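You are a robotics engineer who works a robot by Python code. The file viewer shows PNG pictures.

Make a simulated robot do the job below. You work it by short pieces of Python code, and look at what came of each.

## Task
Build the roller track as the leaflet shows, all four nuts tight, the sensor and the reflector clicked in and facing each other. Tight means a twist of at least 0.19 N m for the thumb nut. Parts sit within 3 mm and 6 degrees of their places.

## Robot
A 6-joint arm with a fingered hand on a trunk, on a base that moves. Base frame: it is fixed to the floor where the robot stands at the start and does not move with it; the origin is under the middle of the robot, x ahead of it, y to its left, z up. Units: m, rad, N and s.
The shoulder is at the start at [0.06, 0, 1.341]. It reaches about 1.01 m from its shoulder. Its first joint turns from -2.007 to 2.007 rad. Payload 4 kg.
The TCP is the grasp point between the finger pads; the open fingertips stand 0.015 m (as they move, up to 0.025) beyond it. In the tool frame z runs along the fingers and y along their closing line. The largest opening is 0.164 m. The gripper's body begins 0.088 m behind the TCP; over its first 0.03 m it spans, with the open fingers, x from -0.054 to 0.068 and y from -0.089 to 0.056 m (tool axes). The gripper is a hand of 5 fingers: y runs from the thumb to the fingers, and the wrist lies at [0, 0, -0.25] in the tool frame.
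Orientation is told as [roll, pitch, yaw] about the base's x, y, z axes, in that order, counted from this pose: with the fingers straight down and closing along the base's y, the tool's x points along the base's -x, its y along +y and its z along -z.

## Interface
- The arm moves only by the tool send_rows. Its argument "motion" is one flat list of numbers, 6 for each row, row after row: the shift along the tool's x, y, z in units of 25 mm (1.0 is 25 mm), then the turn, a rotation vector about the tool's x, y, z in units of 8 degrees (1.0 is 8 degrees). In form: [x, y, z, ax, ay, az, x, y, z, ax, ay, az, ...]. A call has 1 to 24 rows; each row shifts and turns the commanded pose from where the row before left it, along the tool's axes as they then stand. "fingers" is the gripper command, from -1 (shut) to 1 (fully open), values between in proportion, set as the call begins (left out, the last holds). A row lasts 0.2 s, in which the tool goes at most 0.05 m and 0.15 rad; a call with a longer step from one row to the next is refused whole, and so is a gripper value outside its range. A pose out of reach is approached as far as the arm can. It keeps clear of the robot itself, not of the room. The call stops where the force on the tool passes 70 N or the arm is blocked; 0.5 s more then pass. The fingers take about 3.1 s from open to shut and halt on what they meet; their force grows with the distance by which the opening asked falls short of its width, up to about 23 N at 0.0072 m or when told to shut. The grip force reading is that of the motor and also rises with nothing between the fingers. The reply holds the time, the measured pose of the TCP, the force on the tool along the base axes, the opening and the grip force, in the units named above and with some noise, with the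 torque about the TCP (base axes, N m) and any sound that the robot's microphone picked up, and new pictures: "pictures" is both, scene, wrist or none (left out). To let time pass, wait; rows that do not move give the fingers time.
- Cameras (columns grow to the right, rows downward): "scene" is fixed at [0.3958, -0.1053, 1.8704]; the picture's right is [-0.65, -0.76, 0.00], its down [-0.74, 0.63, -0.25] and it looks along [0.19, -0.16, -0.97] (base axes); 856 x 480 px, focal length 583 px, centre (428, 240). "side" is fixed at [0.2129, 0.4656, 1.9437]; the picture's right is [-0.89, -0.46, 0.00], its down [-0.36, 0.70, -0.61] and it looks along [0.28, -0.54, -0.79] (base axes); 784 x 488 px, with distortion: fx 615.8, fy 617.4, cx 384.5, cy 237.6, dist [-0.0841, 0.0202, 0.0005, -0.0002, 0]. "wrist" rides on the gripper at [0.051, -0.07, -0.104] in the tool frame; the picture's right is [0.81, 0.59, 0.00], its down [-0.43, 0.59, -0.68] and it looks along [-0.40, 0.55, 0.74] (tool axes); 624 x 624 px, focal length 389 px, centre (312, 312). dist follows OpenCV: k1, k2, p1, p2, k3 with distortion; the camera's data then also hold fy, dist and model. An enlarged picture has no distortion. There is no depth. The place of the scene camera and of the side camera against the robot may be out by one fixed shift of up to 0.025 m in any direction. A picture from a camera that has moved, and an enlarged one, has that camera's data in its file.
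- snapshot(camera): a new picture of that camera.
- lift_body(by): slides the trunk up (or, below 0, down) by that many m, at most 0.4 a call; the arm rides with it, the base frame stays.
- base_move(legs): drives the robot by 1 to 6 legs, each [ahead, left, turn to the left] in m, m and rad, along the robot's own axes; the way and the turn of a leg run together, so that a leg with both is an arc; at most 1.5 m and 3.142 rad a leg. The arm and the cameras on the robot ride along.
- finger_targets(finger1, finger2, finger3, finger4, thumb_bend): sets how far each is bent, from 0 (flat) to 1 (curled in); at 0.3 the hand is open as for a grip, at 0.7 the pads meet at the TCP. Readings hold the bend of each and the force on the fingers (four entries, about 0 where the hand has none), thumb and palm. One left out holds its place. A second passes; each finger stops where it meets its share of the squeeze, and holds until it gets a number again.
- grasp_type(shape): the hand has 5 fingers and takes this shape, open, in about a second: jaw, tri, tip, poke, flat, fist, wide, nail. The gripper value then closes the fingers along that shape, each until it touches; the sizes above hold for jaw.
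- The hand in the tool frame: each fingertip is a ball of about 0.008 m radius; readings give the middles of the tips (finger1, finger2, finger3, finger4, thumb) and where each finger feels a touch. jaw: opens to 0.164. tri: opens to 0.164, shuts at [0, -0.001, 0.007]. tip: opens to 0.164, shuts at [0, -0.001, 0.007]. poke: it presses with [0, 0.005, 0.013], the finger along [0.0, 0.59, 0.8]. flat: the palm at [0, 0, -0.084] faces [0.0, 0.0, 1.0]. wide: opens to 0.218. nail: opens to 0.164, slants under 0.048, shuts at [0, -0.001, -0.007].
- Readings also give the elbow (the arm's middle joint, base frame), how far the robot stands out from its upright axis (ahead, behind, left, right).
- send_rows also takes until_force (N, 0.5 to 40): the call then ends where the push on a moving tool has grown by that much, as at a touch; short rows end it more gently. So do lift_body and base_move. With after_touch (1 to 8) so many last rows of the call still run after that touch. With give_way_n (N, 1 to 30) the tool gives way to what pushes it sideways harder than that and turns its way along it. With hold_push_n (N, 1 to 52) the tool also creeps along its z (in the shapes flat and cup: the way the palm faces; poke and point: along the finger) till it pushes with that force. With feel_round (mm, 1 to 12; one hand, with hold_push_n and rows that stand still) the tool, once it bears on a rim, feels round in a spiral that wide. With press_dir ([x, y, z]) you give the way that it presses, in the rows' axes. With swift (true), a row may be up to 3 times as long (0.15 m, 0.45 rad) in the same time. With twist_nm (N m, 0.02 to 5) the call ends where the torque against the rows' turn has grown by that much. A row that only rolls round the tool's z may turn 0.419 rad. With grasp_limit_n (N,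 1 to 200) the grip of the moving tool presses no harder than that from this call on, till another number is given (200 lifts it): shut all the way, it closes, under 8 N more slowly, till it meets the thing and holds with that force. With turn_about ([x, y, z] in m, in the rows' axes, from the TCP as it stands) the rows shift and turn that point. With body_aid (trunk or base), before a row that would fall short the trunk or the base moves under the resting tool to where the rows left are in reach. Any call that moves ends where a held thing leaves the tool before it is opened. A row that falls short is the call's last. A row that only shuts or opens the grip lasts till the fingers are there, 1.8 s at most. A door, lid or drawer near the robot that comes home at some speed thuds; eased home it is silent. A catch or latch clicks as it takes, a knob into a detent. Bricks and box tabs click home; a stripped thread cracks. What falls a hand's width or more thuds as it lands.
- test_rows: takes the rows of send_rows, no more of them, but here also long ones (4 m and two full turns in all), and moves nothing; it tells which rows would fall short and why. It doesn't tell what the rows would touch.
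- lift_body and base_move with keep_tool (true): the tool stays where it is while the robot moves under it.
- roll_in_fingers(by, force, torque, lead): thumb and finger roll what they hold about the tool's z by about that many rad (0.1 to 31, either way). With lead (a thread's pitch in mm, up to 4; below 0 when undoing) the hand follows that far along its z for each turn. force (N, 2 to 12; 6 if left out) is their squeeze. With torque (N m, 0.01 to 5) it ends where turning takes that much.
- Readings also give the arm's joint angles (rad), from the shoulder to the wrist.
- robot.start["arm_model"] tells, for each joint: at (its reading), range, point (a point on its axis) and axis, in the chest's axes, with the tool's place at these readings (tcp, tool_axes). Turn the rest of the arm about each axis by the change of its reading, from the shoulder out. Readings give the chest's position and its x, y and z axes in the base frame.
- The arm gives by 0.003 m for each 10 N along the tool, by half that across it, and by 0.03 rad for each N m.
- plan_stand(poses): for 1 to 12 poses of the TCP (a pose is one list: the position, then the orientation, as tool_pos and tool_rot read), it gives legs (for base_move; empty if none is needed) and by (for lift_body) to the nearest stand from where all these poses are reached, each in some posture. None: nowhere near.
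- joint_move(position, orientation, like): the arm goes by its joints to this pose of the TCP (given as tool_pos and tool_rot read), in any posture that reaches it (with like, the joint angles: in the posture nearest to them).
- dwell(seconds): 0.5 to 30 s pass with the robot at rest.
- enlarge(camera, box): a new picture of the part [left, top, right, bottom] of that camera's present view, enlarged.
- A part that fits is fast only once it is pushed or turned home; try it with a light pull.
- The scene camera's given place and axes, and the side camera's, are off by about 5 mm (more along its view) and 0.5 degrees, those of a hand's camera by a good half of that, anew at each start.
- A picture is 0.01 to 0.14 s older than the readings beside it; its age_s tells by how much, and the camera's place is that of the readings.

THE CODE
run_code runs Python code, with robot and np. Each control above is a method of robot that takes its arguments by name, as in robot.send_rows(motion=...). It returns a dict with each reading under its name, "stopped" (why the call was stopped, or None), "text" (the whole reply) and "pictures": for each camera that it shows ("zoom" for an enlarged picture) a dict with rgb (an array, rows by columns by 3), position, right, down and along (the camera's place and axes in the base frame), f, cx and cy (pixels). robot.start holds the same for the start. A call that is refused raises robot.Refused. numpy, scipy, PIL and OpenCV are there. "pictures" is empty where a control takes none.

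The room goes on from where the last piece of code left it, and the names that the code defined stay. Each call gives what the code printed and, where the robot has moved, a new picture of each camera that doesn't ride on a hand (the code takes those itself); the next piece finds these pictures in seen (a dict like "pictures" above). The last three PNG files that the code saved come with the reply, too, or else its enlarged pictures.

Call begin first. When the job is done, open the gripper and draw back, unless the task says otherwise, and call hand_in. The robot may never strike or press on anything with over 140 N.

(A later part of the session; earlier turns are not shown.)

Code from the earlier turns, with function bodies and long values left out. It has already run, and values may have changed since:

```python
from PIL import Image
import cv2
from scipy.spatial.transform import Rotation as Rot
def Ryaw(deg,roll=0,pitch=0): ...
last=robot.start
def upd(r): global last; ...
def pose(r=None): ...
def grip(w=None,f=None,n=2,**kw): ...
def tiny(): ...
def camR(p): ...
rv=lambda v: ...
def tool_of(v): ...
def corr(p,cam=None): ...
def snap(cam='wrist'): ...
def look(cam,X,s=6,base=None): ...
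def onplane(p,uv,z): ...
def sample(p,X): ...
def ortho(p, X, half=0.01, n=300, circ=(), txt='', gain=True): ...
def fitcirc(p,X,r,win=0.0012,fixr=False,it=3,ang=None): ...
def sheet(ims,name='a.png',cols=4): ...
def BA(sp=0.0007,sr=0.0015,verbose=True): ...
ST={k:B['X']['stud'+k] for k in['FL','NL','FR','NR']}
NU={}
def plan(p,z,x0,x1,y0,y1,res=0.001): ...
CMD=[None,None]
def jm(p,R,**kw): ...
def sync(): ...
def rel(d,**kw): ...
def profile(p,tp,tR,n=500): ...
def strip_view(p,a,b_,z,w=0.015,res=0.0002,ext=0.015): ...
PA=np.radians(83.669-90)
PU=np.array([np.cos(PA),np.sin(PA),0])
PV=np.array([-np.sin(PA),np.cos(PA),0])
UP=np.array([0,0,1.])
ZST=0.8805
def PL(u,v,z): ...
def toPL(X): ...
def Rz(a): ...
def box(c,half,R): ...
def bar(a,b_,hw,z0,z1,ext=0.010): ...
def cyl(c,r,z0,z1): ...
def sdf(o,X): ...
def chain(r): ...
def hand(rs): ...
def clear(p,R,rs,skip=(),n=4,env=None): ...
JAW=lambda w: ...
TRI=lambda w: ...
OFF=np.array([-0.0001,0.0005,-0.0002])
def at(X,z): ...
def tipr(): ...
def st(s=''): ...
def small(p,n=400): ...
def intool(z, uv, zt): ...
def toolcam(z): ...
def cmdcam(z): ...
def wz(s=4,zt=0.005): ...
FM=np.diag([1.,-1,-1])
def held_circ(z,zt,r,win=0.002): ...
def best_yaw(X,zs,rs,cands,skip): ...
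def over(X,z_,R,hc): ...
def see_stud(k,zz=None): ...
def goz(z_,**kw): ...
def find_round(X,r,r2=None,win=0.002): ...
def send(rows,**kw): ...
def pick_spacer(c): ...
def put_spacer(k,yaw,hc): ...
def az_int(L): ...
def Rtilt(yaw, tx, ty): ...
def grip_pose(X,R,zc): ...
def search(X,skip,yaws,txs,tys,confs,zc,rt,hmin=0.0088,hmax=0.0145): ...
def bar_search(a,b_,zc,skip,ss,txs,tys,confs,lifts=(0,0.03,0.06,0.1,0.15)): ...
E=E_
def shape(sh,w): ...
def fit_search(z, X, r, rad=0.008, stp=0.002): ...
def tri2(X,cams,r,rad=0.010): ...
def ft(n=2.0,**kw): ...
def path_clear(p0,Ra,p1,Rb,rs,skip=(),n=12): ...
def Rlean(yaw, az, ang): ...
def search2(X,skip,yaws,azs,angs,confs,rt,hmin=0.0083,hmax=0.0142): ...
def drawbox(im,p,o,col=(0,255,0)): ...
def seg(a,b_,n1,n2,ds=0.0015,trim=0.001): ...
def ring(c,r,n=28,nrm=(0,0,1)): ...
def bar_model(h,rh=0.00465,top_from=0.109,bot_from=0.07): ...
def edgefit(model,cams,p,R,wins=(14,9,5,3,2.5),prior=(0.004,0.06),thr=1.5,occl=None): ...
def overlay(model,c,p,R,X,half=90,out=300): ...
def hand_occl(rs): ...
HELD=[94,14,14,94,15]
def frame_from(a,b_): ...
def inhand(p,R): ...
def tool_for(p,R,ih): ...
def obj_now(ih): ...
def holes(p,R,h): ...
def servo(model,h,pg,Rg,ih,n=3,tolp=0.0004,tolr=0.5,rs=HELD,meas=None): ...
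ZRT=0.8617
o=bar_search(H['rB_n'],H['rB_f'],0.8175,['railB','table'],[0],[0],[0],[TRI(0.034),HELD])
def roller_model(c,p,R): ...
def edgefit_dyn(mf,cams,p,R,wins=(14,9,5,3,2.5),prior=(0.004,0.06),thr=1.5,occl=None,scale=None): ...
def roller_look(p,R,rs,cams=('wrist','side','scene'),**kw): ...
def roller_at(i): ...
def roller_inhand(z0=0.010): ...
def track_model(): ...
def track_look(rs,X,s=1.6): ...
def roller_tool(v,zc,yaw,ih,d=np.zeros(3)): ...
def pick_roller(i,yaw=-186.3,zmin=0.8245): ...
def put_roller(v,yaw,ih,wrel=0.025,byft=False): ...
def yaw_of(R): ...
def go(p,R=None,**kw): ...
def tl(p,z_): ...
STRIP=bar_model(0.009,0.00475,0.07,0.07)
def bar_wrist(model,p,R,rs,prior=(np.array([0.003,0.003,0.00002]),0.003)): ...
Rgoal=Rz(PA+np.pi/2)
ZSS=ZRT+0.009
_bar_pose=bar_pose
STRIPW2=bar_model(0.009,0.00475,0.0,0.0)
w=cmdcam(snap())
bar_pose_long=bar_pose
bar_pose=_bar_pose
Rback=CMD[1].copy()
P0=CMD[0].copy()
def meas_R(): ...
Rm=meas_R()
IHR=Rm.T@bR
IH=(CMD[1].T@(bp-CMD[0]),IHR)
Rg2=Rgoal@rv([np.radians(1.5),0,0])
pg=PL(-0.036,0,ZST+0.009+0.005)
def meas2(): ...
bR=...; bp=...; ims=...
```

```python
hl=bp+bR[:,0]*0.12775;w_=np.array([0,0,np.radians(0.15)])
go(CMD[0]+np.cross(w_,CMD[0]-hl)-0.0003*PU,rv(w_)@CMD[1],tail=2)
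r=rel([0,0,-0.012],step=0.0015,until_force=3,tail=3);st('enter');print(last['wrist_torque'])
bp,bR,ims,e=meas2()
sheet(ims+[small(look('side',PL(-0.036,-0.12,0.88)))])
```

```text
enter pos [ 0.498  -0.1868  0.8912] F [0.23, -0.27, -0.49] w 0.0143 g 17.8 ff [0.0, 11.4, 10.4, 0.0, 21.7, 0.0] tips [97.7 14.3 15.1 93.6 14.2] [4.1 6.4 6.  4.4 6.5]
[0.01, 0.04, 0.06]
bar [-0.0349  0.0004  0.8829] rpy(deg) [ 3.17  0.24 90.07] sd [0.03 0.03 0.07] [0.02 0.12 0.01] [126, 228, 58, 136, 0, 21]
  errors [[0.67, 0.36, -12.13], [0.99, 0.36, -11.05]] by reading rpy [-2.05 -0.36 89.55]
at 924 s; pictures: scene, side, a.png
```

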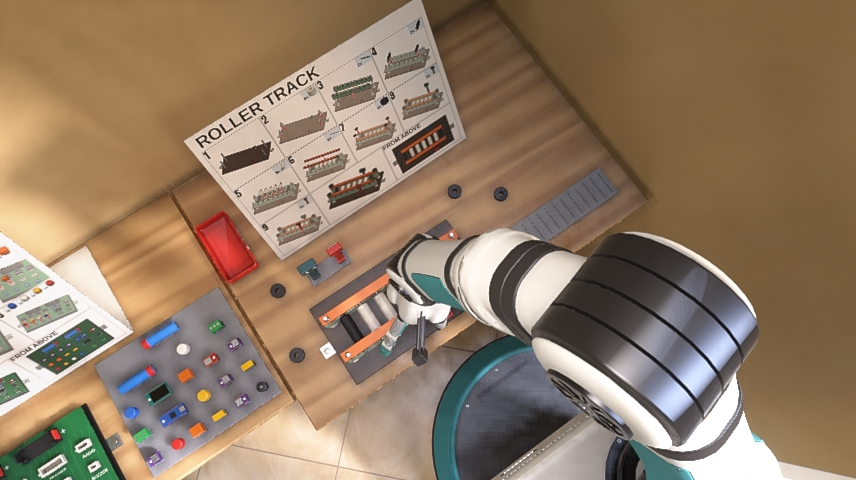

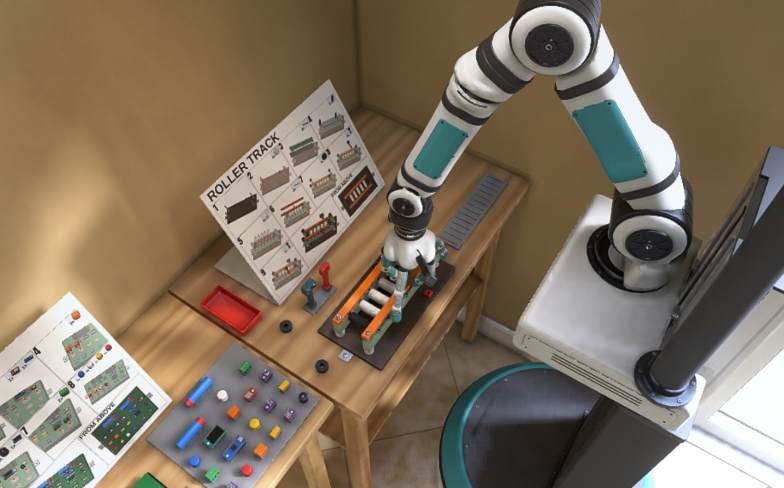

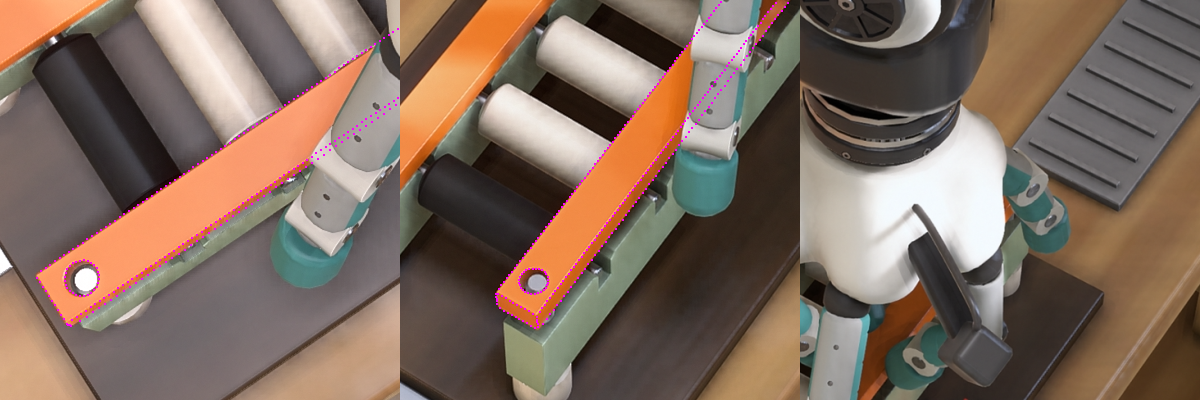

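```python
r=rel([0,0,-0.013],step=0.0015,until_force=3,tail=2);st('seat')
bp,bR,ims,e=meas2()
assert np.array(holes(bp,bR,0.009))[:,2].max()<0.869
grip(w=0.031,n=3);st();goz(0.94,step=0.008)
E['stripA']=bar(ST['NL'],ST['NR'],0.008,ZRT,ZSS)
go([0.58,-0.48,0.96],Ryaw(-96))
o=[]
for u in(0.036,-0.036):
    bp,bR,ims=bar_pose(STRIP,PL(u,0,ZSS),Rgoal,h=0.009,rs=TRI(0.031),wins=(6,4,3,2));print(holes(bp,bR,0.009));o+=ims
sheet(o)
```

```text
STOP: stopped in row 5: the force on the tool changed by as much as was asked; th
seat pos [ 0.4961 -0.1871  0.888 ] F [0.0, -1.1, -0.9] w 0.0144 g 17.5 ff [0.0, 11.8, 10.0, 0.0, 21.8, 0.1] tips [97.7 14.6 15.1 93.6 14.2] [4.1 7.2 6.  4.4 6.5]
bar [-0.0346  0.0001  0.8792] rpy(deg) [ 3.65 -1.58 90.23] sd [0.06 0.03 0.2 ] [0.11 0.12 0.04] [130, 235, 63, 138, 0, 20]
  errors [[0.57, 0.33, -11.8], [1.58, 0.43, -18.86]] by reading rpy [-2.08 -0.35 89.55]
Traceback (most recent call last):
  File "code92", line 4, in <module>
    assert np.array(holes(bp,bR,0.009))[:,2].max()<0.869
           ^^^^^^^^^^^^^^^^^^^^^^^^^^^^^^^^^^^^^^^^^^^^^
AssertionError
at 925 s; pictures: scene, side, 1109_zoom.png, 1110_zoom.png, 1111_zoom.png
```

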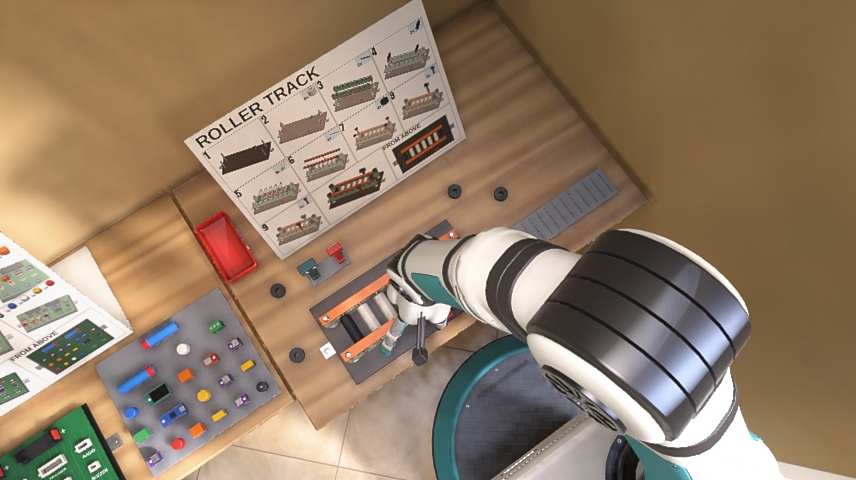

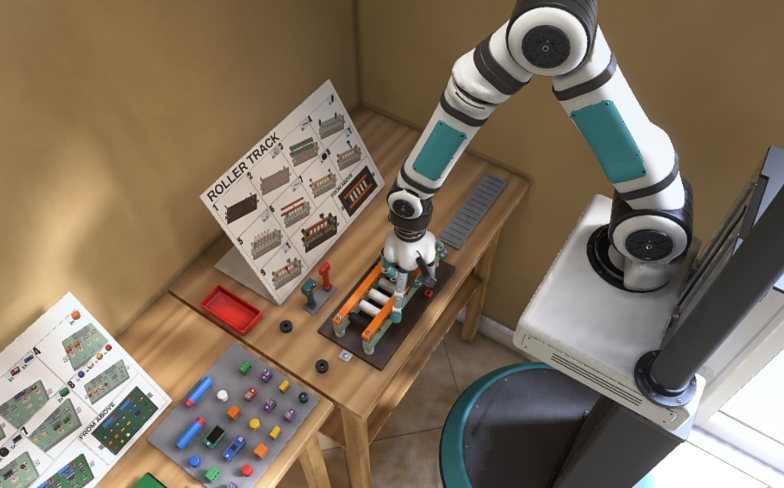

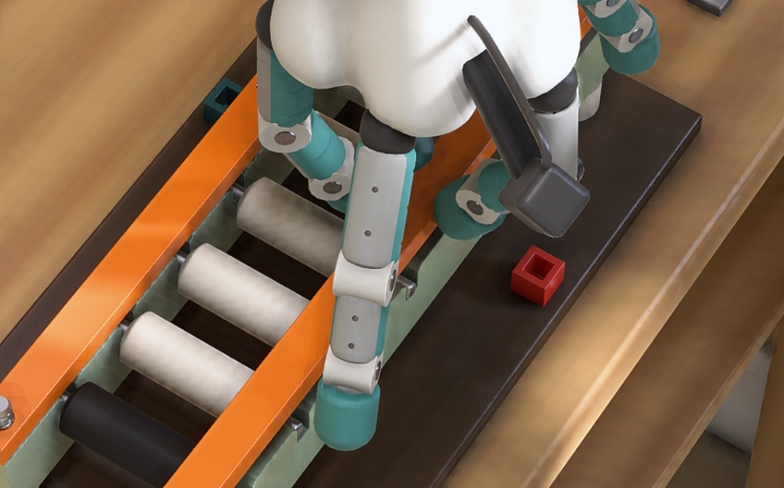

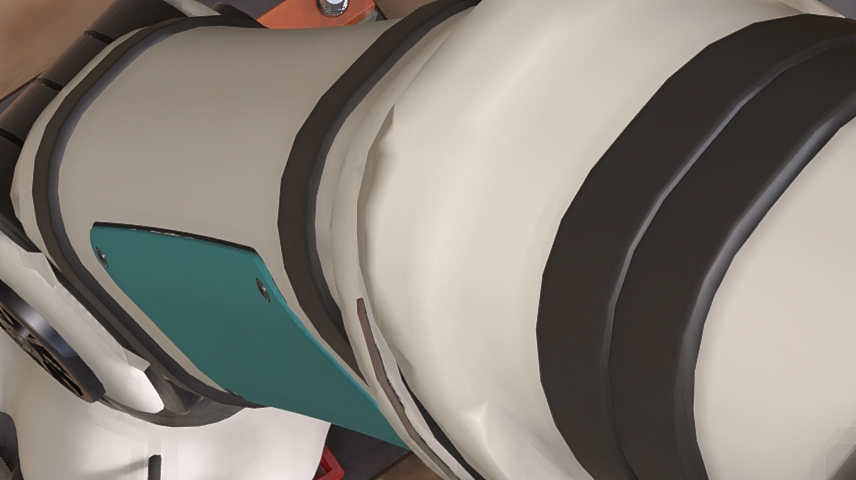

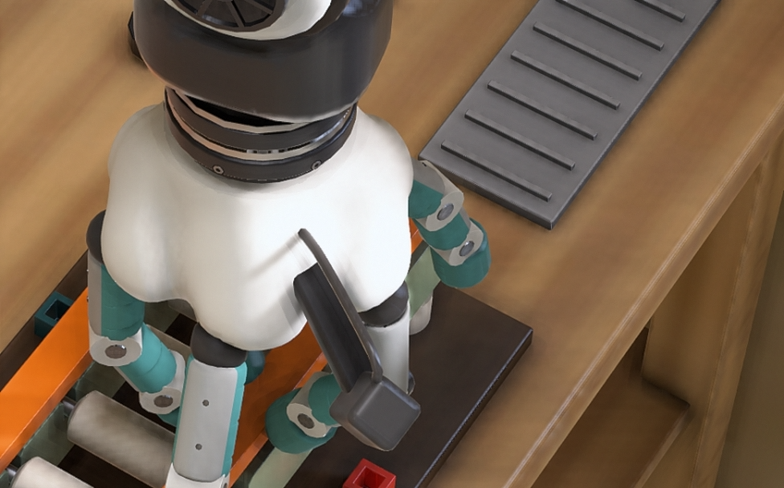

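```python
rel([0,0,0.003],tail=1);rel(-0.0011*PU-0.0003*PV,tail=2)
bp,bR,ims,e=meas2()
r=rel([0,0,-0.014],step=0.0015,until_force=3.5,tail=2);st('seat')
bp,bR,ims,e=meas2();print(holes(bp,bR,0.009));sheet(ims)
```

```text
bar [-0.0366  0.0003  0.8857] rpy(deg) [ 2.97  0.22 89.87] sd [0.03 0.03 0.08] [0.02 0.13 0.01] [125, 222, 57, 134, 0, 20]
  errors [[-0.52, 0.27, -9.26], [-1.09, 0.27, -8.26]] by reading rpy [-2.06 -0.37 89.54]
STOP: stopped in row 4: the force on the tool changed by as much as was asked; th
seat pos [ 0.4967 -0.1862  0.8863] F [2.4, -1.6, 1.0] w 0.0151 g 18.4 ff [0.0, 12.2, 10.8, 0.1, 20.7, 0.0] tips [97.7 15.3 15.1 93.6 14.2] [4.1 6.7 6.  4.4 6.5]
bar [-0.0365  0.0004  0.8823] rpy(deg) [ 2.32  0.09 89.97] sd [0.03 0.03 0.08] [0.02 0.13 0.01] [128, 231, 54, 136, 0, 15]
  errors [[-0.57, 0.34, -12.44], [-0.72, 0.34, -12.03]] by reading rpy [-2.08 -0.42 89.45]
[array([-0.0368,  0.1281,  0.8731]), array([-0.037 , -0.1274,  0.8735])]
at 928 s; pictures: scene, side, a.png
```

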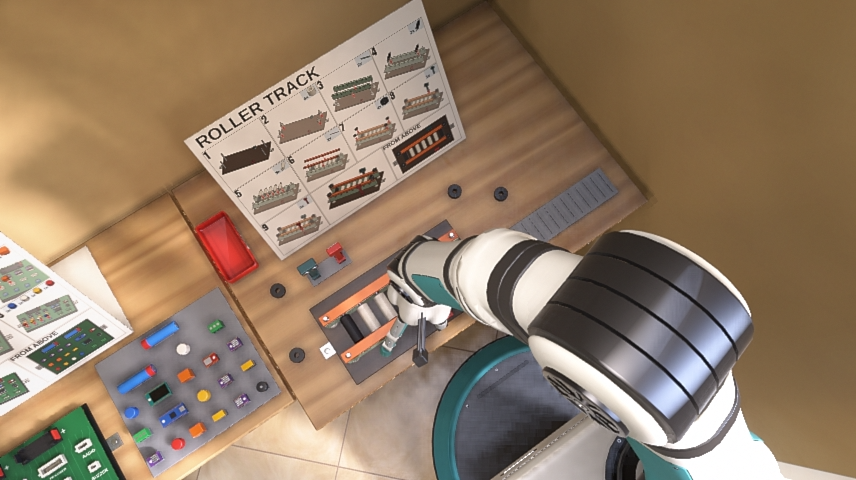

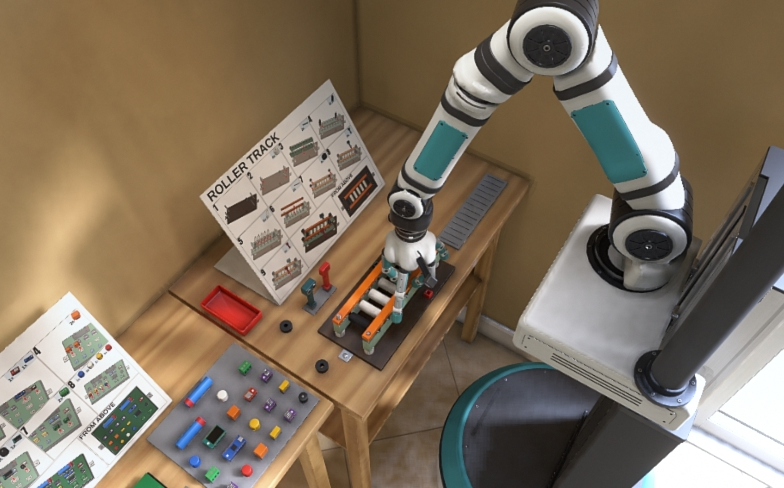

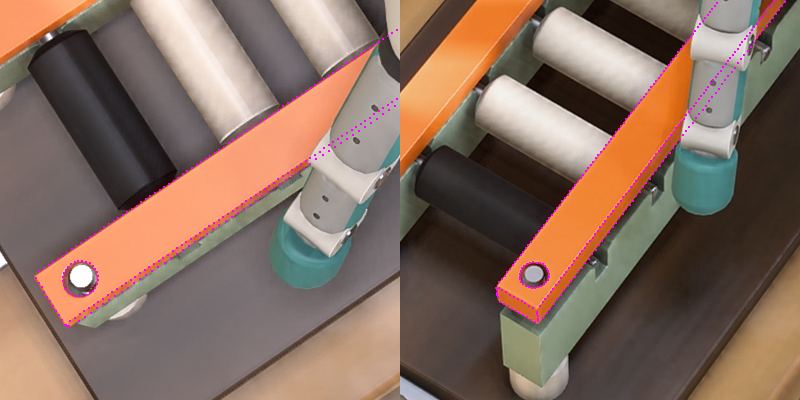

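```python
rel([0,0,0.002],tail=1);rel(0.0006*PU-0.0005*PV,tail=2);st()
for i in range(3):
    bp,bR,ims,e=meas2();m=e.mean(0)
    if np.hypot(m[0]-0.0001,m[1])<0.0004: break
    rel(-0.7*(m[0]*PU+m[1]*PV),tail=2)
r=rel([0,0,-0.013],step=0.0015,until_force=3.5,tail=2);st('seat')
bp,bR,ims,e=meas2();print(holes(bp,bR,0.009));sheet(ims)
```

```text
pos [ 0.4965 -0.1876  0.8881] F [2.35, 0.17, -0.53] w 0.0147 g 17.9 ff [0.0, 11.7, 10.5, 0.1, 19.8, 0.0] tips [97.7 15.3 15.2 93.6 14.2] [4.1 6.7 6.1 4.4 6.5]
bar [-0.037  -0.0006  0.8856] rpy(deg) [ 2.29  0.15 89.77] sd [0.03 0.03 0.08] [0.02 0.14 0.02] [127, 220, 56, 136, 0, 18]
  errors [[-0.6, -0.66, -9.23], [-1.62, -0.66, -8.57]] by reading rpy [-2.14 -0.38 89.47]
bar [-0.036  -0.0007  0.8829] rpy(deg) [ 3.12 -0.87 90.17] sd [0.08 0.03 0.24] [0.13 0.12 0.04] [125, 223, 43, 136, 0, 24]
  errors [[-0.59, -0.57, -9.64], [0.15, -0.54, -13.53]] by reading rpy [-2.04 -0.37 89.47]
bar [-0.035   0.0002  0.8824] rpy(deg) [ 3.26 -0.93 90.15] sd [0.06 0.03 0.2 ] [0.11 0.12 0.04] [139, 220, 59, 140, 0, 19]
  errors [[0.43, 0.35, -10.01], [1.1, 0.38, -14.17]] by reading rpy [-2.09 -0.33 89.47]
STOP: stopped in row 11: the force on the tool changed by as much as was asked; t
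seat pos [ 0.4961 -0.188   0.8785] F [1.89, -1.12, 1.22] w 0.0145 g 18.1 ff [0.1, 10.0, 11.3, 0.0, 20.3, 0.1] tips [97.7 14.3 14.2 93.6 14.8] [4.1 6.5 6.7 4.4 5.8]
bar [-0.0363 -0.0004  0.8716] rpy(deg) [ 0.97  0.03 90.04] sd [0.03 0.03 0.08] [0.02 0.12 0.01] [118, 213, 41, 119, 0, 17]
  errors [[-0.29, -0.4, -22.97], [-0.11, -0.4, -22.83]] by reading rpy [-2.04 -0.31 89.49]
[array([-0.0365,  0.1274,  0.8625]), array([-0.0363, -0.1281,  0.8627])]
at 934 s; pictures: scene, side, a.png
```

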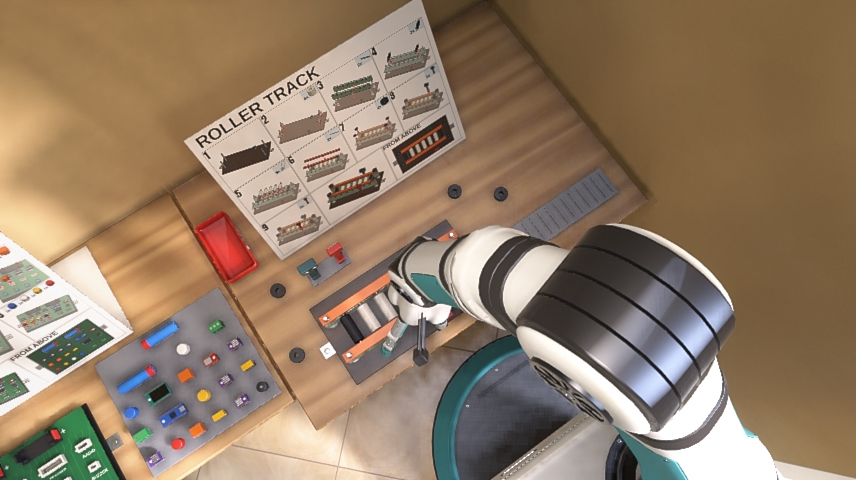

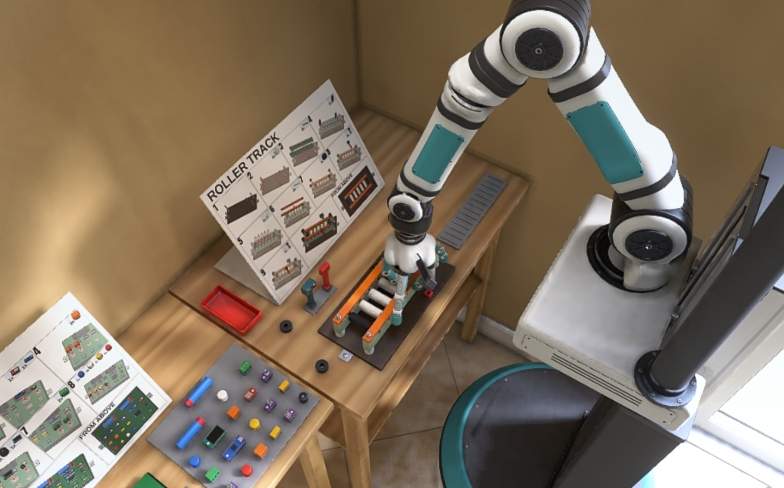

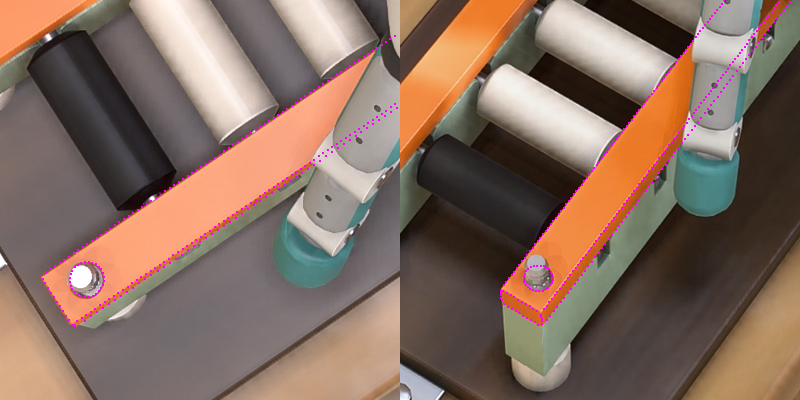

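```python
grip(w=0.031,n=3);st();goz(0.94,step=0.008)
E['stripA']=bar(ST['NL'],ST['NR'],0.008,ZRT,ZSS)
go([0.56,-0.43,0.95],Ryaw(-20),tail=2)
o=[]
for u in(0.036,-0.036):
    bp,bR,ims=bar_pose(STRIP,PL(u,0,ZSS),Rgoal,h=0.009,rs=TRI(0.031),wins=(6,4,3,2));print(holes(bp,bR,0.009));o+=ims
sheet(o)
go([0.51,-0.35,0.93],Ryaw(-20),tail=3)
z=cmdcam(look('wrist',ST['FR']));
a=np.arange(-0.008,0.008,0.00004);A,Zz=np.meshgrid(a,np.arange(0.884,0.866,-0.00004))
dv=ST['FR']-z['position'];dv[2]=0;dv/=np.linalg.norm(dv);sd_=np.cross(dv,UP)
im=sample(z,np.array([*ST['FR'][:2],0])-dv*0.004+A[...,None]*sd_+Zz[...,None]*UP).copy()
for k in range(18): im[k*25,:15]=(0,255,0)
Image.fromarray(im).save('b.png')
```

```text
pos [ 0.4958 -0.188   0.8778] F [0.42, 0.19, 0.87] w 0.0332 g 0.0 ff [0.1, 0.1, 2.7, 0.0, 0.1, 0.1] tips [117.4  23.4  23.2 113.9  24. ] [-10.8   5.8   5.8  -6.    6.1]
bar [ 0.0366 -0.0002  0.8711] rpy(deg) [ 0.84 -0.15 90.11] sd [0.02 0.03 0.06] [0.03 0.13 0.01] [127, 160, 112, 146]
[array([0.0363, 0.1276, 0.8624]), array([ 0.0367, -0.1279,  0.8618])]
bar [-0.0363 -0.0003  0.8712] rpy(deg) [ 0.09 -0.04 90.06] sd [0.02 0.03 0.06] [0.03 0.13 0.01] [93, 158, 95, 149]
[array([-0.0365,  0.1274,  0.8623]), array([-0.0362, -0.1281,  0.8621])]
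at 942 s; pictures: scene, side, a.png, b.png
```

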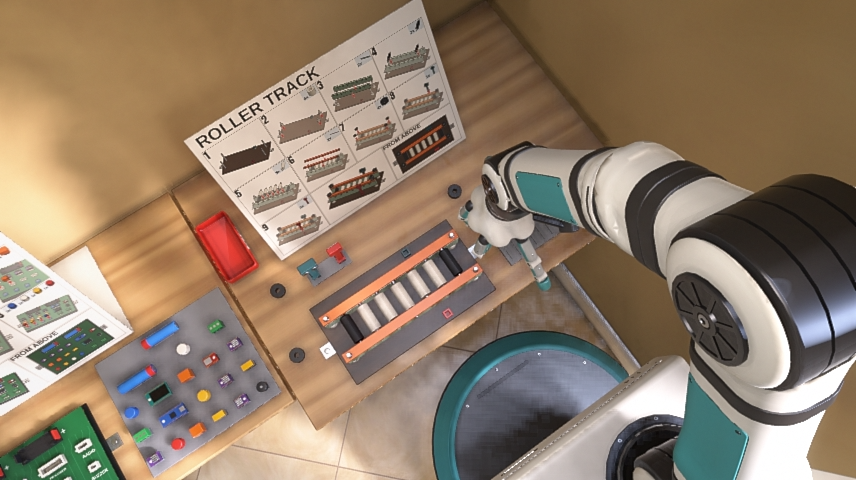

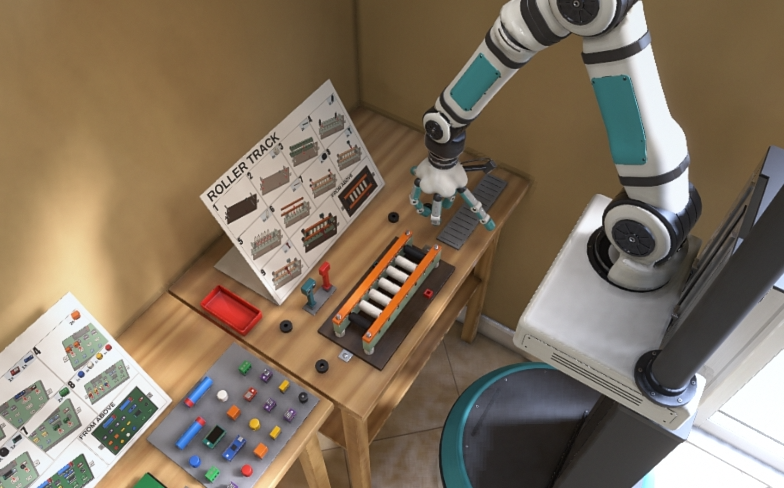

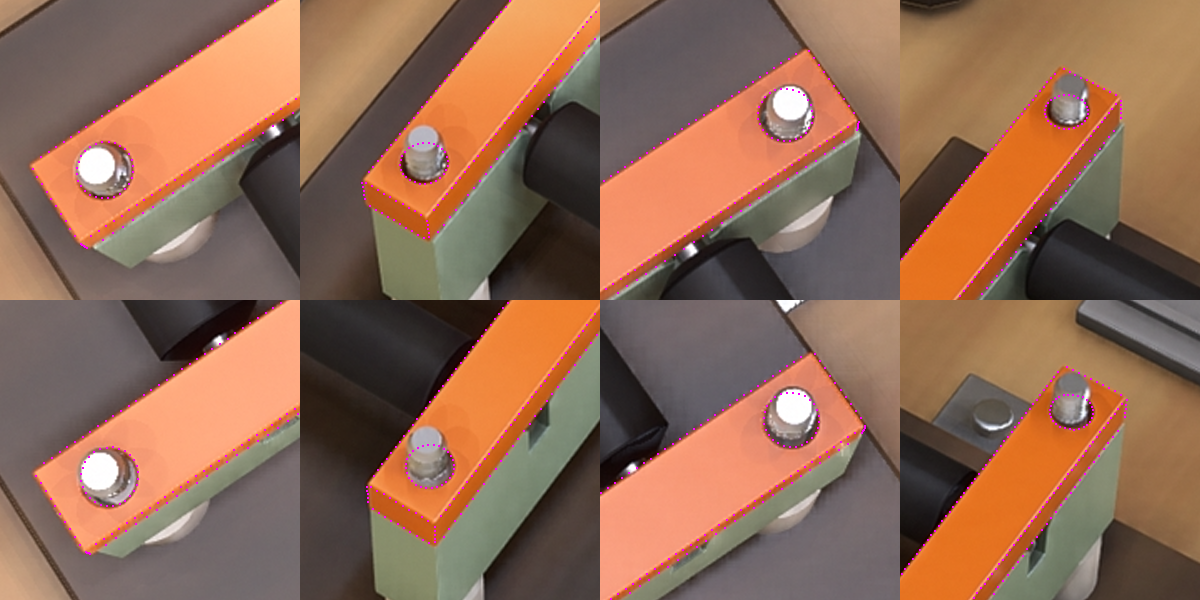

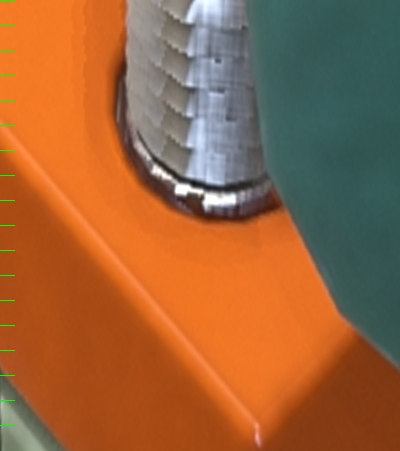

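```python
ZSS=0.8712
TIPS=lambda w:[[r_,w*500+8,w*500+8,r_,w*500+8] for r_ in(118,105,92)]
def best_yaw2(X,zs,confs,skip,cands=range(-220,30,6),n=3):
    hs=[hand(c) for c in confs]
    o=[(min(clear([X[0],X[1],z_],Ryaw(y),h,skip=skip,n=1)[0] for z_ in zs for h in hs),y) for y in cands];o.sort(key=lambda a:-a[0][0]);return o[:n]
for k in NU:
    print(k,'tip',best_yaw2(NU[k],[0.816,0.85,0.89],TIPS(0.036),[k,'table']));print('   jaw',best_yaw2(NU[k],[0.816,0.85,0.89],[JAW(0.036)],[k,'table']))
for k in ST:
    print(k,[ (y,min(clear([*ST[k][:2],0.888],Ryaw(y),c,skip=['stud'+k],n=1)[0] for c in TIPS(0.036))[:2]) for y in range(-220,30,20)])
tiny()
```

```text
n1 tip [((5.6, 'tray', 'f3.1'), -58), ((4.2, 'sens', 'f4.0'), -64), ((-0.5, 'tray', 'f1.2'), -208)]
   jaw [((6.5, 'tray', 'f1.1'), -190), ((6.5, 'tray', 'f2.1'), -118), ((6.5, 'tray', 'f3.1'), -46)]
n2 tip [((8.6, 'n1', 'f4.2'), -16), ((8.2, 'other', 'f2.1'), -22), ((7.5, 'railA', 'f2.0'), -202)]
   jaw [((9.8, 'other', 'f5.1'), -160), ((9.8, 'other', 'f1.1'), -88), ((9.8, 'other', 'f2.1'), -16)]
n3 tip [((13.7, 'plate', 'f5.1'), -142), ((10.5, 'leaf', 'f1.2'), -148), ((8.8, 'n4', 'f4.2'), -136)]
   jaw [((25.8, 'n4', 'f3.1'), -184), ((25.8, 'n4', 'f4.1'), -112), ((25.8, 'n4', 'f5.1'), -40)]
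n4 tip [((37.0, 'n3', 'f2.1'), -46), ((35.9, 'n3', 'f3.1'), -40), ((33.7, 'n3', 'f2.1'), -52)]
   jaw [((37.0, 'n3', 'f5.1'), -190), ((37.0, 'n3', 'f1.1'), -118), ((37.0, 'n3', 'f2.1'), -46)]
FL [(-220, (-15.6, 'sens')), (-200, (2.0, 'stripB')), (-180, (2.9, 'stripB')), (-160, (1.8, 'stripB')), (-140, (1.8, 'stripB')), (-120, (3.0, 'stripB')), (-100, (7.3, 'stripB')), (-80, (2.8, 'stripB')), (-60, (8.0, 'stripB')), (-40, (3.6, 'stripB')), (-20, (-2.3, 'refl')), (0, (-16.5, 'sens')), (20, (2.4, 'stripB'))]
NL [(-220, (1.8, 'stripA')), (-200, (2.0, 'stripA')), (-180, (2.9, 'stripA')), (-160, (1.8, 'stripA')), (-140, (1.8, 'stripA')), (-120, (3.0, 'stripA')), (-100, (7.3, 'stripA')), (-80, (2.8, 'stripA')), (-60, (8.0, 'stripA')), (-40, (3.6, 'stripA')), (-20, (1.8, 'stripA')), (0, (1.8, 'stripA')), (20, (2.4, 'stripA'))]
FR [(-220, (3.6, 'stripB')), (-200, (1.8, 'stripB')), (-180, (1.8, 'stripB')), (-160, (2.4, 'stripB')), (-140, (6.4, 'stripB')), (-120, (2.9, 'stripB')), (-100, (8.6, 'stripB')), (-80, (4.5, 'stripB')), (-60, (1.8, 'stripB')), (-40, (1.8, 'stripB')), (-20, (2.0, 'stripB')), (0, (2.9, 'stripB')), (20, (1.8, 'stripB'))]
NR [(-220, (3.6, 'stripA')), (-200, (1.8, 'stripA')), (-180, (1.8, 'stripA')), (-160, (2.4, 'stripA')), (-140, (6.4, 'stripA')), (-120, (2.9, 'stripA')), (-100, (8.6, 'stripA')), (-80, (4.5, 'stripA')), (-60, (1.8, 'stripA')), (-40, (1.8, 'stripA')), (-20, (2.0, 'stripA')), (0, (2.9, 'stripA')), (20, (1.8, 'stripA'))]
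at 942 s; pictures: t.png
```

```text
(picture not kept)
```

```python
ZN=0.8135
def pick_nut(k,yaw,sh='tip',lim=10):
    X=NU[k].copy();X[2]=ZN;R=Ryaw(yaw);E.pop(k,None)
    goz(max(0.95,CMD[0][2]));go(at(X,0.95),R)
    if sh!=last['shape']: shape(sh,0.037)
    else: grip(w=0.037,n=3)
    jm(at(X,0.90),R);go(at(X,0.85),step=0.012,until_force=3,tail=3)
    z=cmdcam(look('wrist',X,s=4));c,rr,q=fit_search(z,X,0.0043,0.004);print('nut seen',np.round((c-X)*1e3,2),round(rr*1e3,2),round(q,2))
    ims=[ortho(z,X,0.02,300,[(c,rr),(c,0.0132)])]
    if q<0.4: sheet(ims);raise Exception('check')
    go(at(c,0.85),tail=1);goz(0.822,step=0.006,until_force=3);r=goz(0.8158,step=0.0012,until_force=3,tail=2);st('down');zp=CMD[0][2]+OFF[2]
    ims.append(small(wz(),300))
    grip(f=-1,grasp_limit_n=lim,n=3);rel([0,0,0.024],step=0.006,tail=2);st('held')
    z=wz();ims.append(small(z,300))
    return zp,z,ims
zp,z,ims=pick_nut('n4',-46)
def nut_inhand(z,zt):
    tc=toolcam(z);c,rr,q=fit_search(tc,[0,0,-zt],0.0043,0.003);print('hole',np.round(FM@c*1e3,2),round(rr*1e3,2),round(q,2))
    return FM@c,ortho(tc,[0,0,-zt],0.018,300,[(c,rr),(c,0.0132)])
hc,im=nut_inhand(z,zp-ZN);print(last['fingertips']);sheet(ims+[im])
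```

```text
nut seen [-0.95  1.27  0.  ] 4.32 0.81
STOP: stopped in row 8: the force on the tool changed by as much as was asked; th
down pos [ 0.5648 -0.4356  0.8143] F [0.61, -0.34, 0.8] w 0.0376 g 0.1 ff [0.1, 0.0, 0.0, 0.0, 0.1, 0.1] tips [119.9  26.   26.6 116.3  25.6] [-11.2   5.7   6.2  -8.8   5.8]
held pos [ 0.5627 -0.4354  0.838 ] F [-0.17, -0.31, -0.05] w 0.024 g 9.7 ff [0.0, 4.8, 5.2, 0.0, 7.8, 0.0] tips [ 93.5  17.8  19.6 100.3  17.2] [5.1 5.6 6.1 3.5 6.2]
hole [-1.01 -0.1   0.8 ] 4.31 0.81
[[0.0888, -0.0294, 0.0051], [0.0094, 0.0151, 0.0056], [-0.0118, 0.0157, 0.0061], [-0.0954, -0.031, 0.0035], [-0.0002, -0.0172, 0.0062]]
at 960 s; pictures: scene, side, a.png
```

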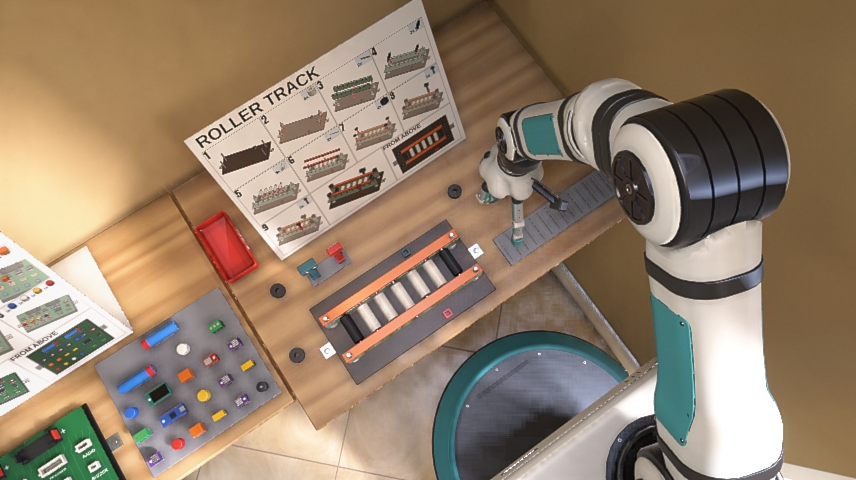

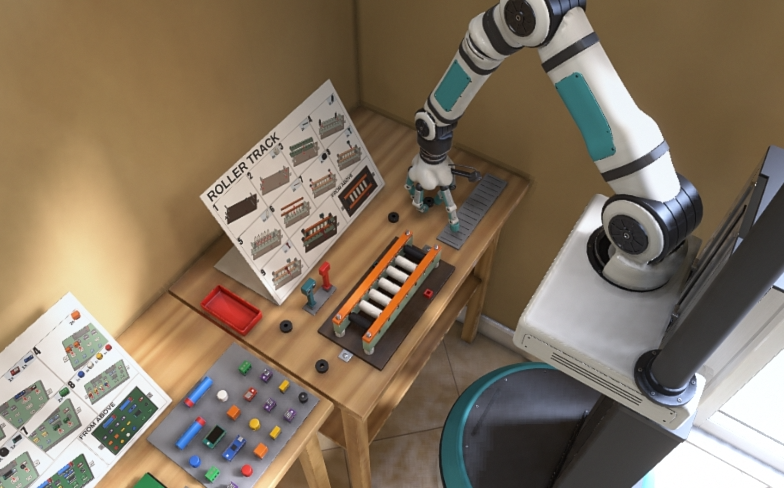

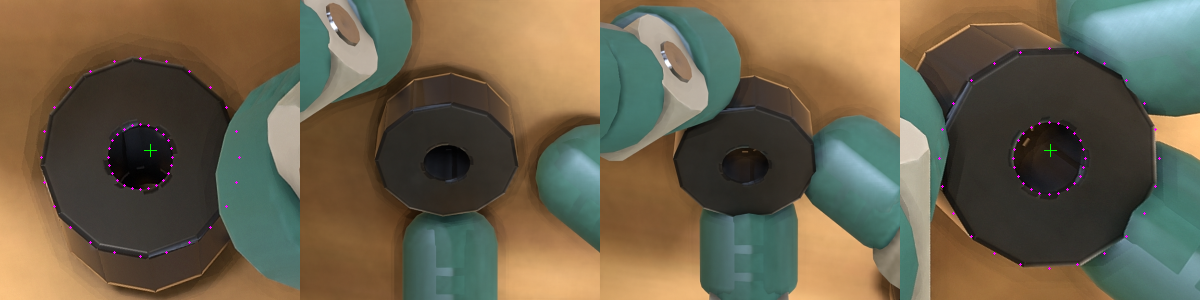

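```python
import inspect
st('now')
print(CMD, hc, zp)
```

```text
now pos [ 0.5627 -0.4354  0.838 ] F [-0.17, -0.31, -0.05] w 0.024 g 9.7 ff [0.0, 4.8, 5.2, 0.0, 7.8, 0.0] tips [ 93.5  17.8  19.6 100.3  17.2] [5.1 5.6 6.1 3.5 6.2]
[array([ 0.5648, -0.4351,  0.8385]), array([[-0.6947,  0.7193,  0.    ],
       [ 0.7193,  0.6947,  0.    ],
       [ 0.    ,  0.    , -1.    ]])] [-0.001  -0.0001  0.0008] 0.8143
at 960 s; pictures: none, as the robot has not moved
```

```python
k='NR';R=Ryaw(-100)
goz(0.95);go(over(ST[k],0.95,R,hc),R);jm(over(ST[k],0.935,R,hc),R)
go(over(ST[k],0.912,R,hc),step=0.008,until_force=3,tail=3);st('over')
d,im=see_stud(k)
z=wz();hc2,im2=nut_inhand(z,zp-ZN)
sheet([im,im2,small(z,300)],cols=3)
print(last.keys())
```

```text
over pos [ 0.4826 -0.2909  0.9137] F [-0.1, -0.45, -0.08] w 0.0234 g 10.4 ff [0.0, 4.9, 5.3, 0.0, 8.2, 0.0] tips [ 93.5  18.5  20.6 100.3  17.2] [5.1 5.5 5.6 3.5 6.2]
stud NR by cmd [-0.0329  0.516   0.    ] by reading [-0.6898 -0.7242  0.0811] q 0.51
hole [-0.92 -0.06  0.8 ] 4.31 0.66
dict_keys(['stopped', 'text', 'time_s', 'tool_pos', 'tool_rot', 'ft_force', 'mean force', 'wrist_torque', 'width', 'grip_force', 'shape', 'bend', 'finger forces', 'fingertips', 'touch', 'joint angles', 'elbow', "joints allow a turn about the tool's z of", 'trunk travel left (down, up)', 'robot x, y, heading', 'stands out', 'chest position', 'chest axes', 'pictures'])
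at 966 s; pictures: scene, side, a.png
```

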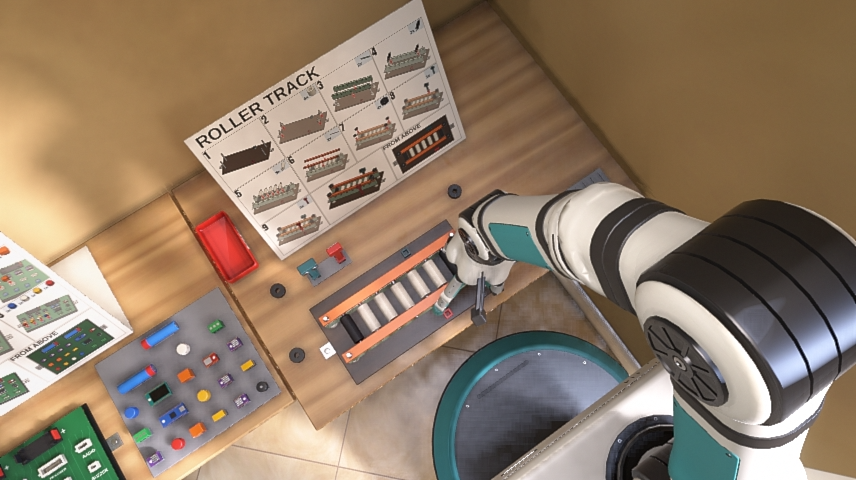

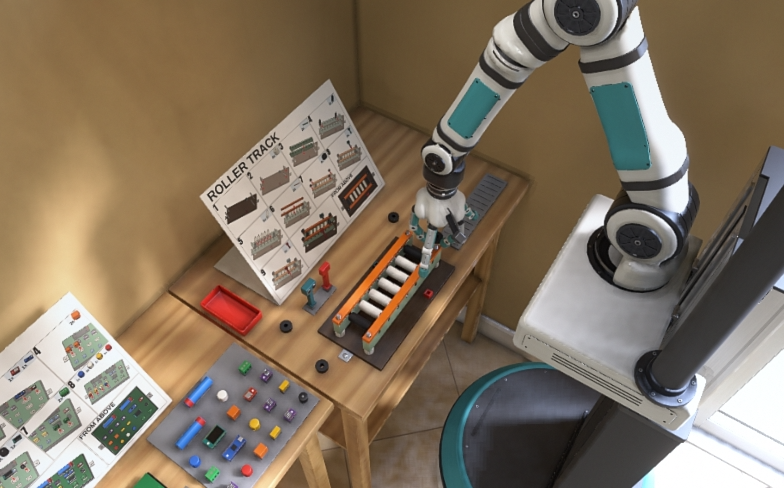

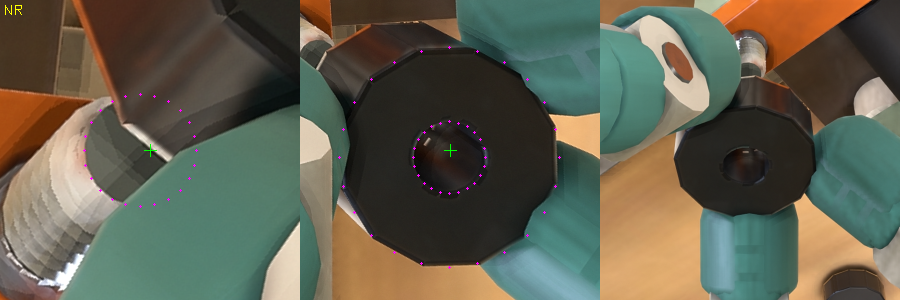

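```python
hc=hc2;X=ST[k]+0.8*d
go(over(X,0.900,R,hc),step=0.004,until_force=3,tail=1);st('pre')
r=goz(0.890,step=0.001,until_force=2.5,tail=2);st('touch');print(r['text'])
z=wz();sheet([small(z,500)],cols=1)
```

```text
pre pos [ 0.4826 -0.2896  0.901 ] F [-0.4, -0.6, 0.3] w 0.0235 g 10.0 ff [0.0, 4.9, 5.3, 0.0, 8.0, 0.0] tips [ 93.5  18.5  20.6 100.3  17.2] [5.1 5.5 5.6 3.5 6.2]
STOP: stopped in row 11: the force on the tool changed by as much as was asked; t
touch pos [ 0.4831 -0.2908  0.8918] F [-1.3, 1.6, -1.3] w 0.0234 g 10.7 ff [0.0, 5.4, 4.6, 0.0, 8.1, 0.0] tips [ 93.5  18.8  19.2 100.3  17.2] [5.1 6.3 6.2 3.5 6.2]
time_s: 969.7
tool_pos: [0.4831, -0.2908, 0.8918]
tool_rot: [0.001, -0.002, -1.745]
ft_force: [-1.3, 1.6, -1.3]
wrist_torque: [0.03, 0.0, 0.0]
width: 0.0234
grip_force: 10.7
shape: tip
bend: [0.27, 0.65, 0.65, 0.2, 0.64]
finger forces: [0.0, 5.4, 4.6, 0.0, 8.1, 0.0]
fingertips: [[0.0888, -0.0294, 0.0051], [0.0112, 0.0151, 0.0063], [-0.0103, 0.0162, 0.0062], [-0.0954, -0.031, 0.0035], [-0.0002, -0.0172, 0.0062]]
touch: [-, [0.0058, 0.011, 0.0054], [-0.0083, 0.0108, 0.0057], -, [0.001, -0.0125, 0.0059]]
joint angles: [0.005, 0.482, 0.0, 2.344, 0.0, 0.314, 0.061]
elbow: [0.3219, -0.2718, 1.5162]
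joints allow a turn about the tool's z of: [2.967, -2.967]
trunk travel left (down, up): [-0.75, 0.24]
robot x, y, heading: [0.0653, -0.2442, -0.109]
stands out: [0.48, 0.343, 0.316, 0.317]
chest position: [0.0652, -0.2438, 1.2215]
chest axes: [[0.9943, -0.1065, -0.0011], [0.1065, 0.9943, -0.001], [0.0012, 0.0008, 1.0]]
stopped in row 11: the force on the tool changed by as much as was asked; the commanded pose now lies on the row's line, as far along as the tool got
at 970 s; pictures: scene, side, a.png
```

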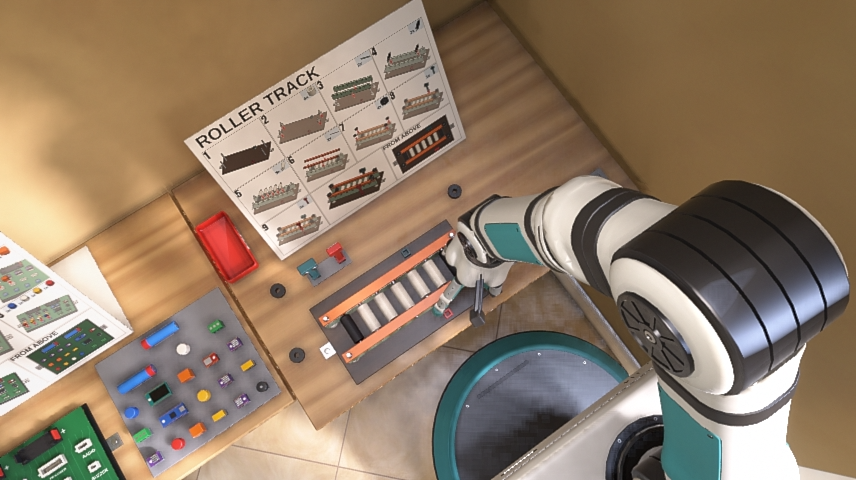

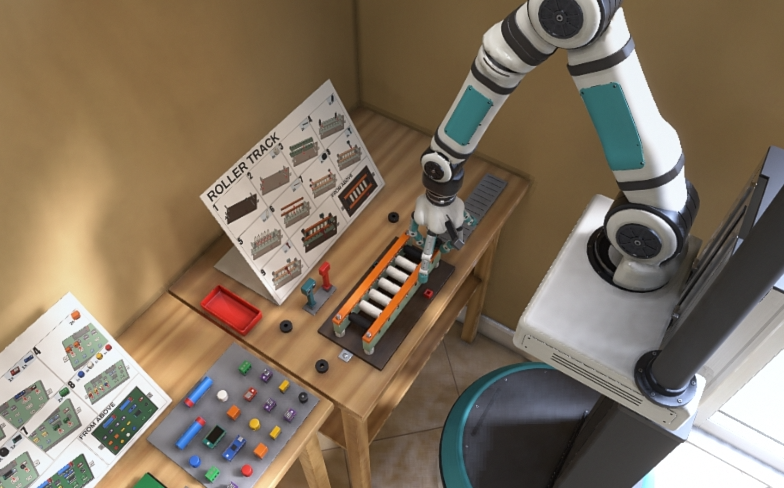

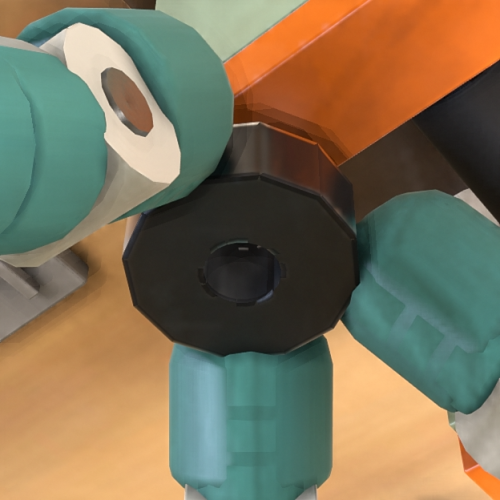

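```python
r=upd(robot.dwell(seconds=0.6));print(r['ft_force'],r['mean force'],r['wrist_torque'],r['tool_pos'])
r=upd(robot.roll_in_fingers(by=6.28,lead=1.25,torque=0.15,force=6));print(r['text'])
z=wz();sheet([small(z,500)],cols=1)
```

```text
[0.0, 1.6, 0.1] [-1.02, 1.74, 0.33] [0.01, 0.0, -0.02] [0.4831, -0.2908, 0.8919]
time_s: 998.4
tool_pos: [0.4836, -0.2919, 0.8912]
tool_rot: [0.002, -0.006, -1.748]
ft_force: [0.4, 0.2, 0.5]
mean force: [-0.16, -0.12, -0.33]
wrist_torque: [-0.01, -0.03, -0.03]
width: 0.0318
grip_force: 0.0
shape: tip
bend: [0.0, 0.62, 0.62, 0.03, 0.62]
finger forces: [0.0, 0.0, 0.0, 0.1, 0.0, 0.0]
fingertips: [[0.113, -0.0364, -0.0112], [0.0156, 0.0201, 0.0066], [-0.014, 0.0205, 0.0069], [-0.1107, -0.0363, -0.0077], [0.0005, -0.0234, 0.007]]
joint angles: [0.005, 0.489, 0.0, 2.342, -0.021, 0.309, 0.084]
elbow: [0.3229, -0.2735, 1.5161]
trunk travel left (down, up): [-0.75, 0.24]
robot x, y, heading: [0.0654, -0.2442, -0.109]
stands out: [0.484, 0.343, 0.316, 0.317]
chest position: [0.0653, -0.244, 1.2215]
chest axes: [[0.9943, -0.1065, -0.0012], [0.1065, 0.9943, -0.0008], [0.0013, 0.0007, 1.0]]
fingers rolled: 6.283
strokes: 4
at 998 s; pictures: scene, side, a.png
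```

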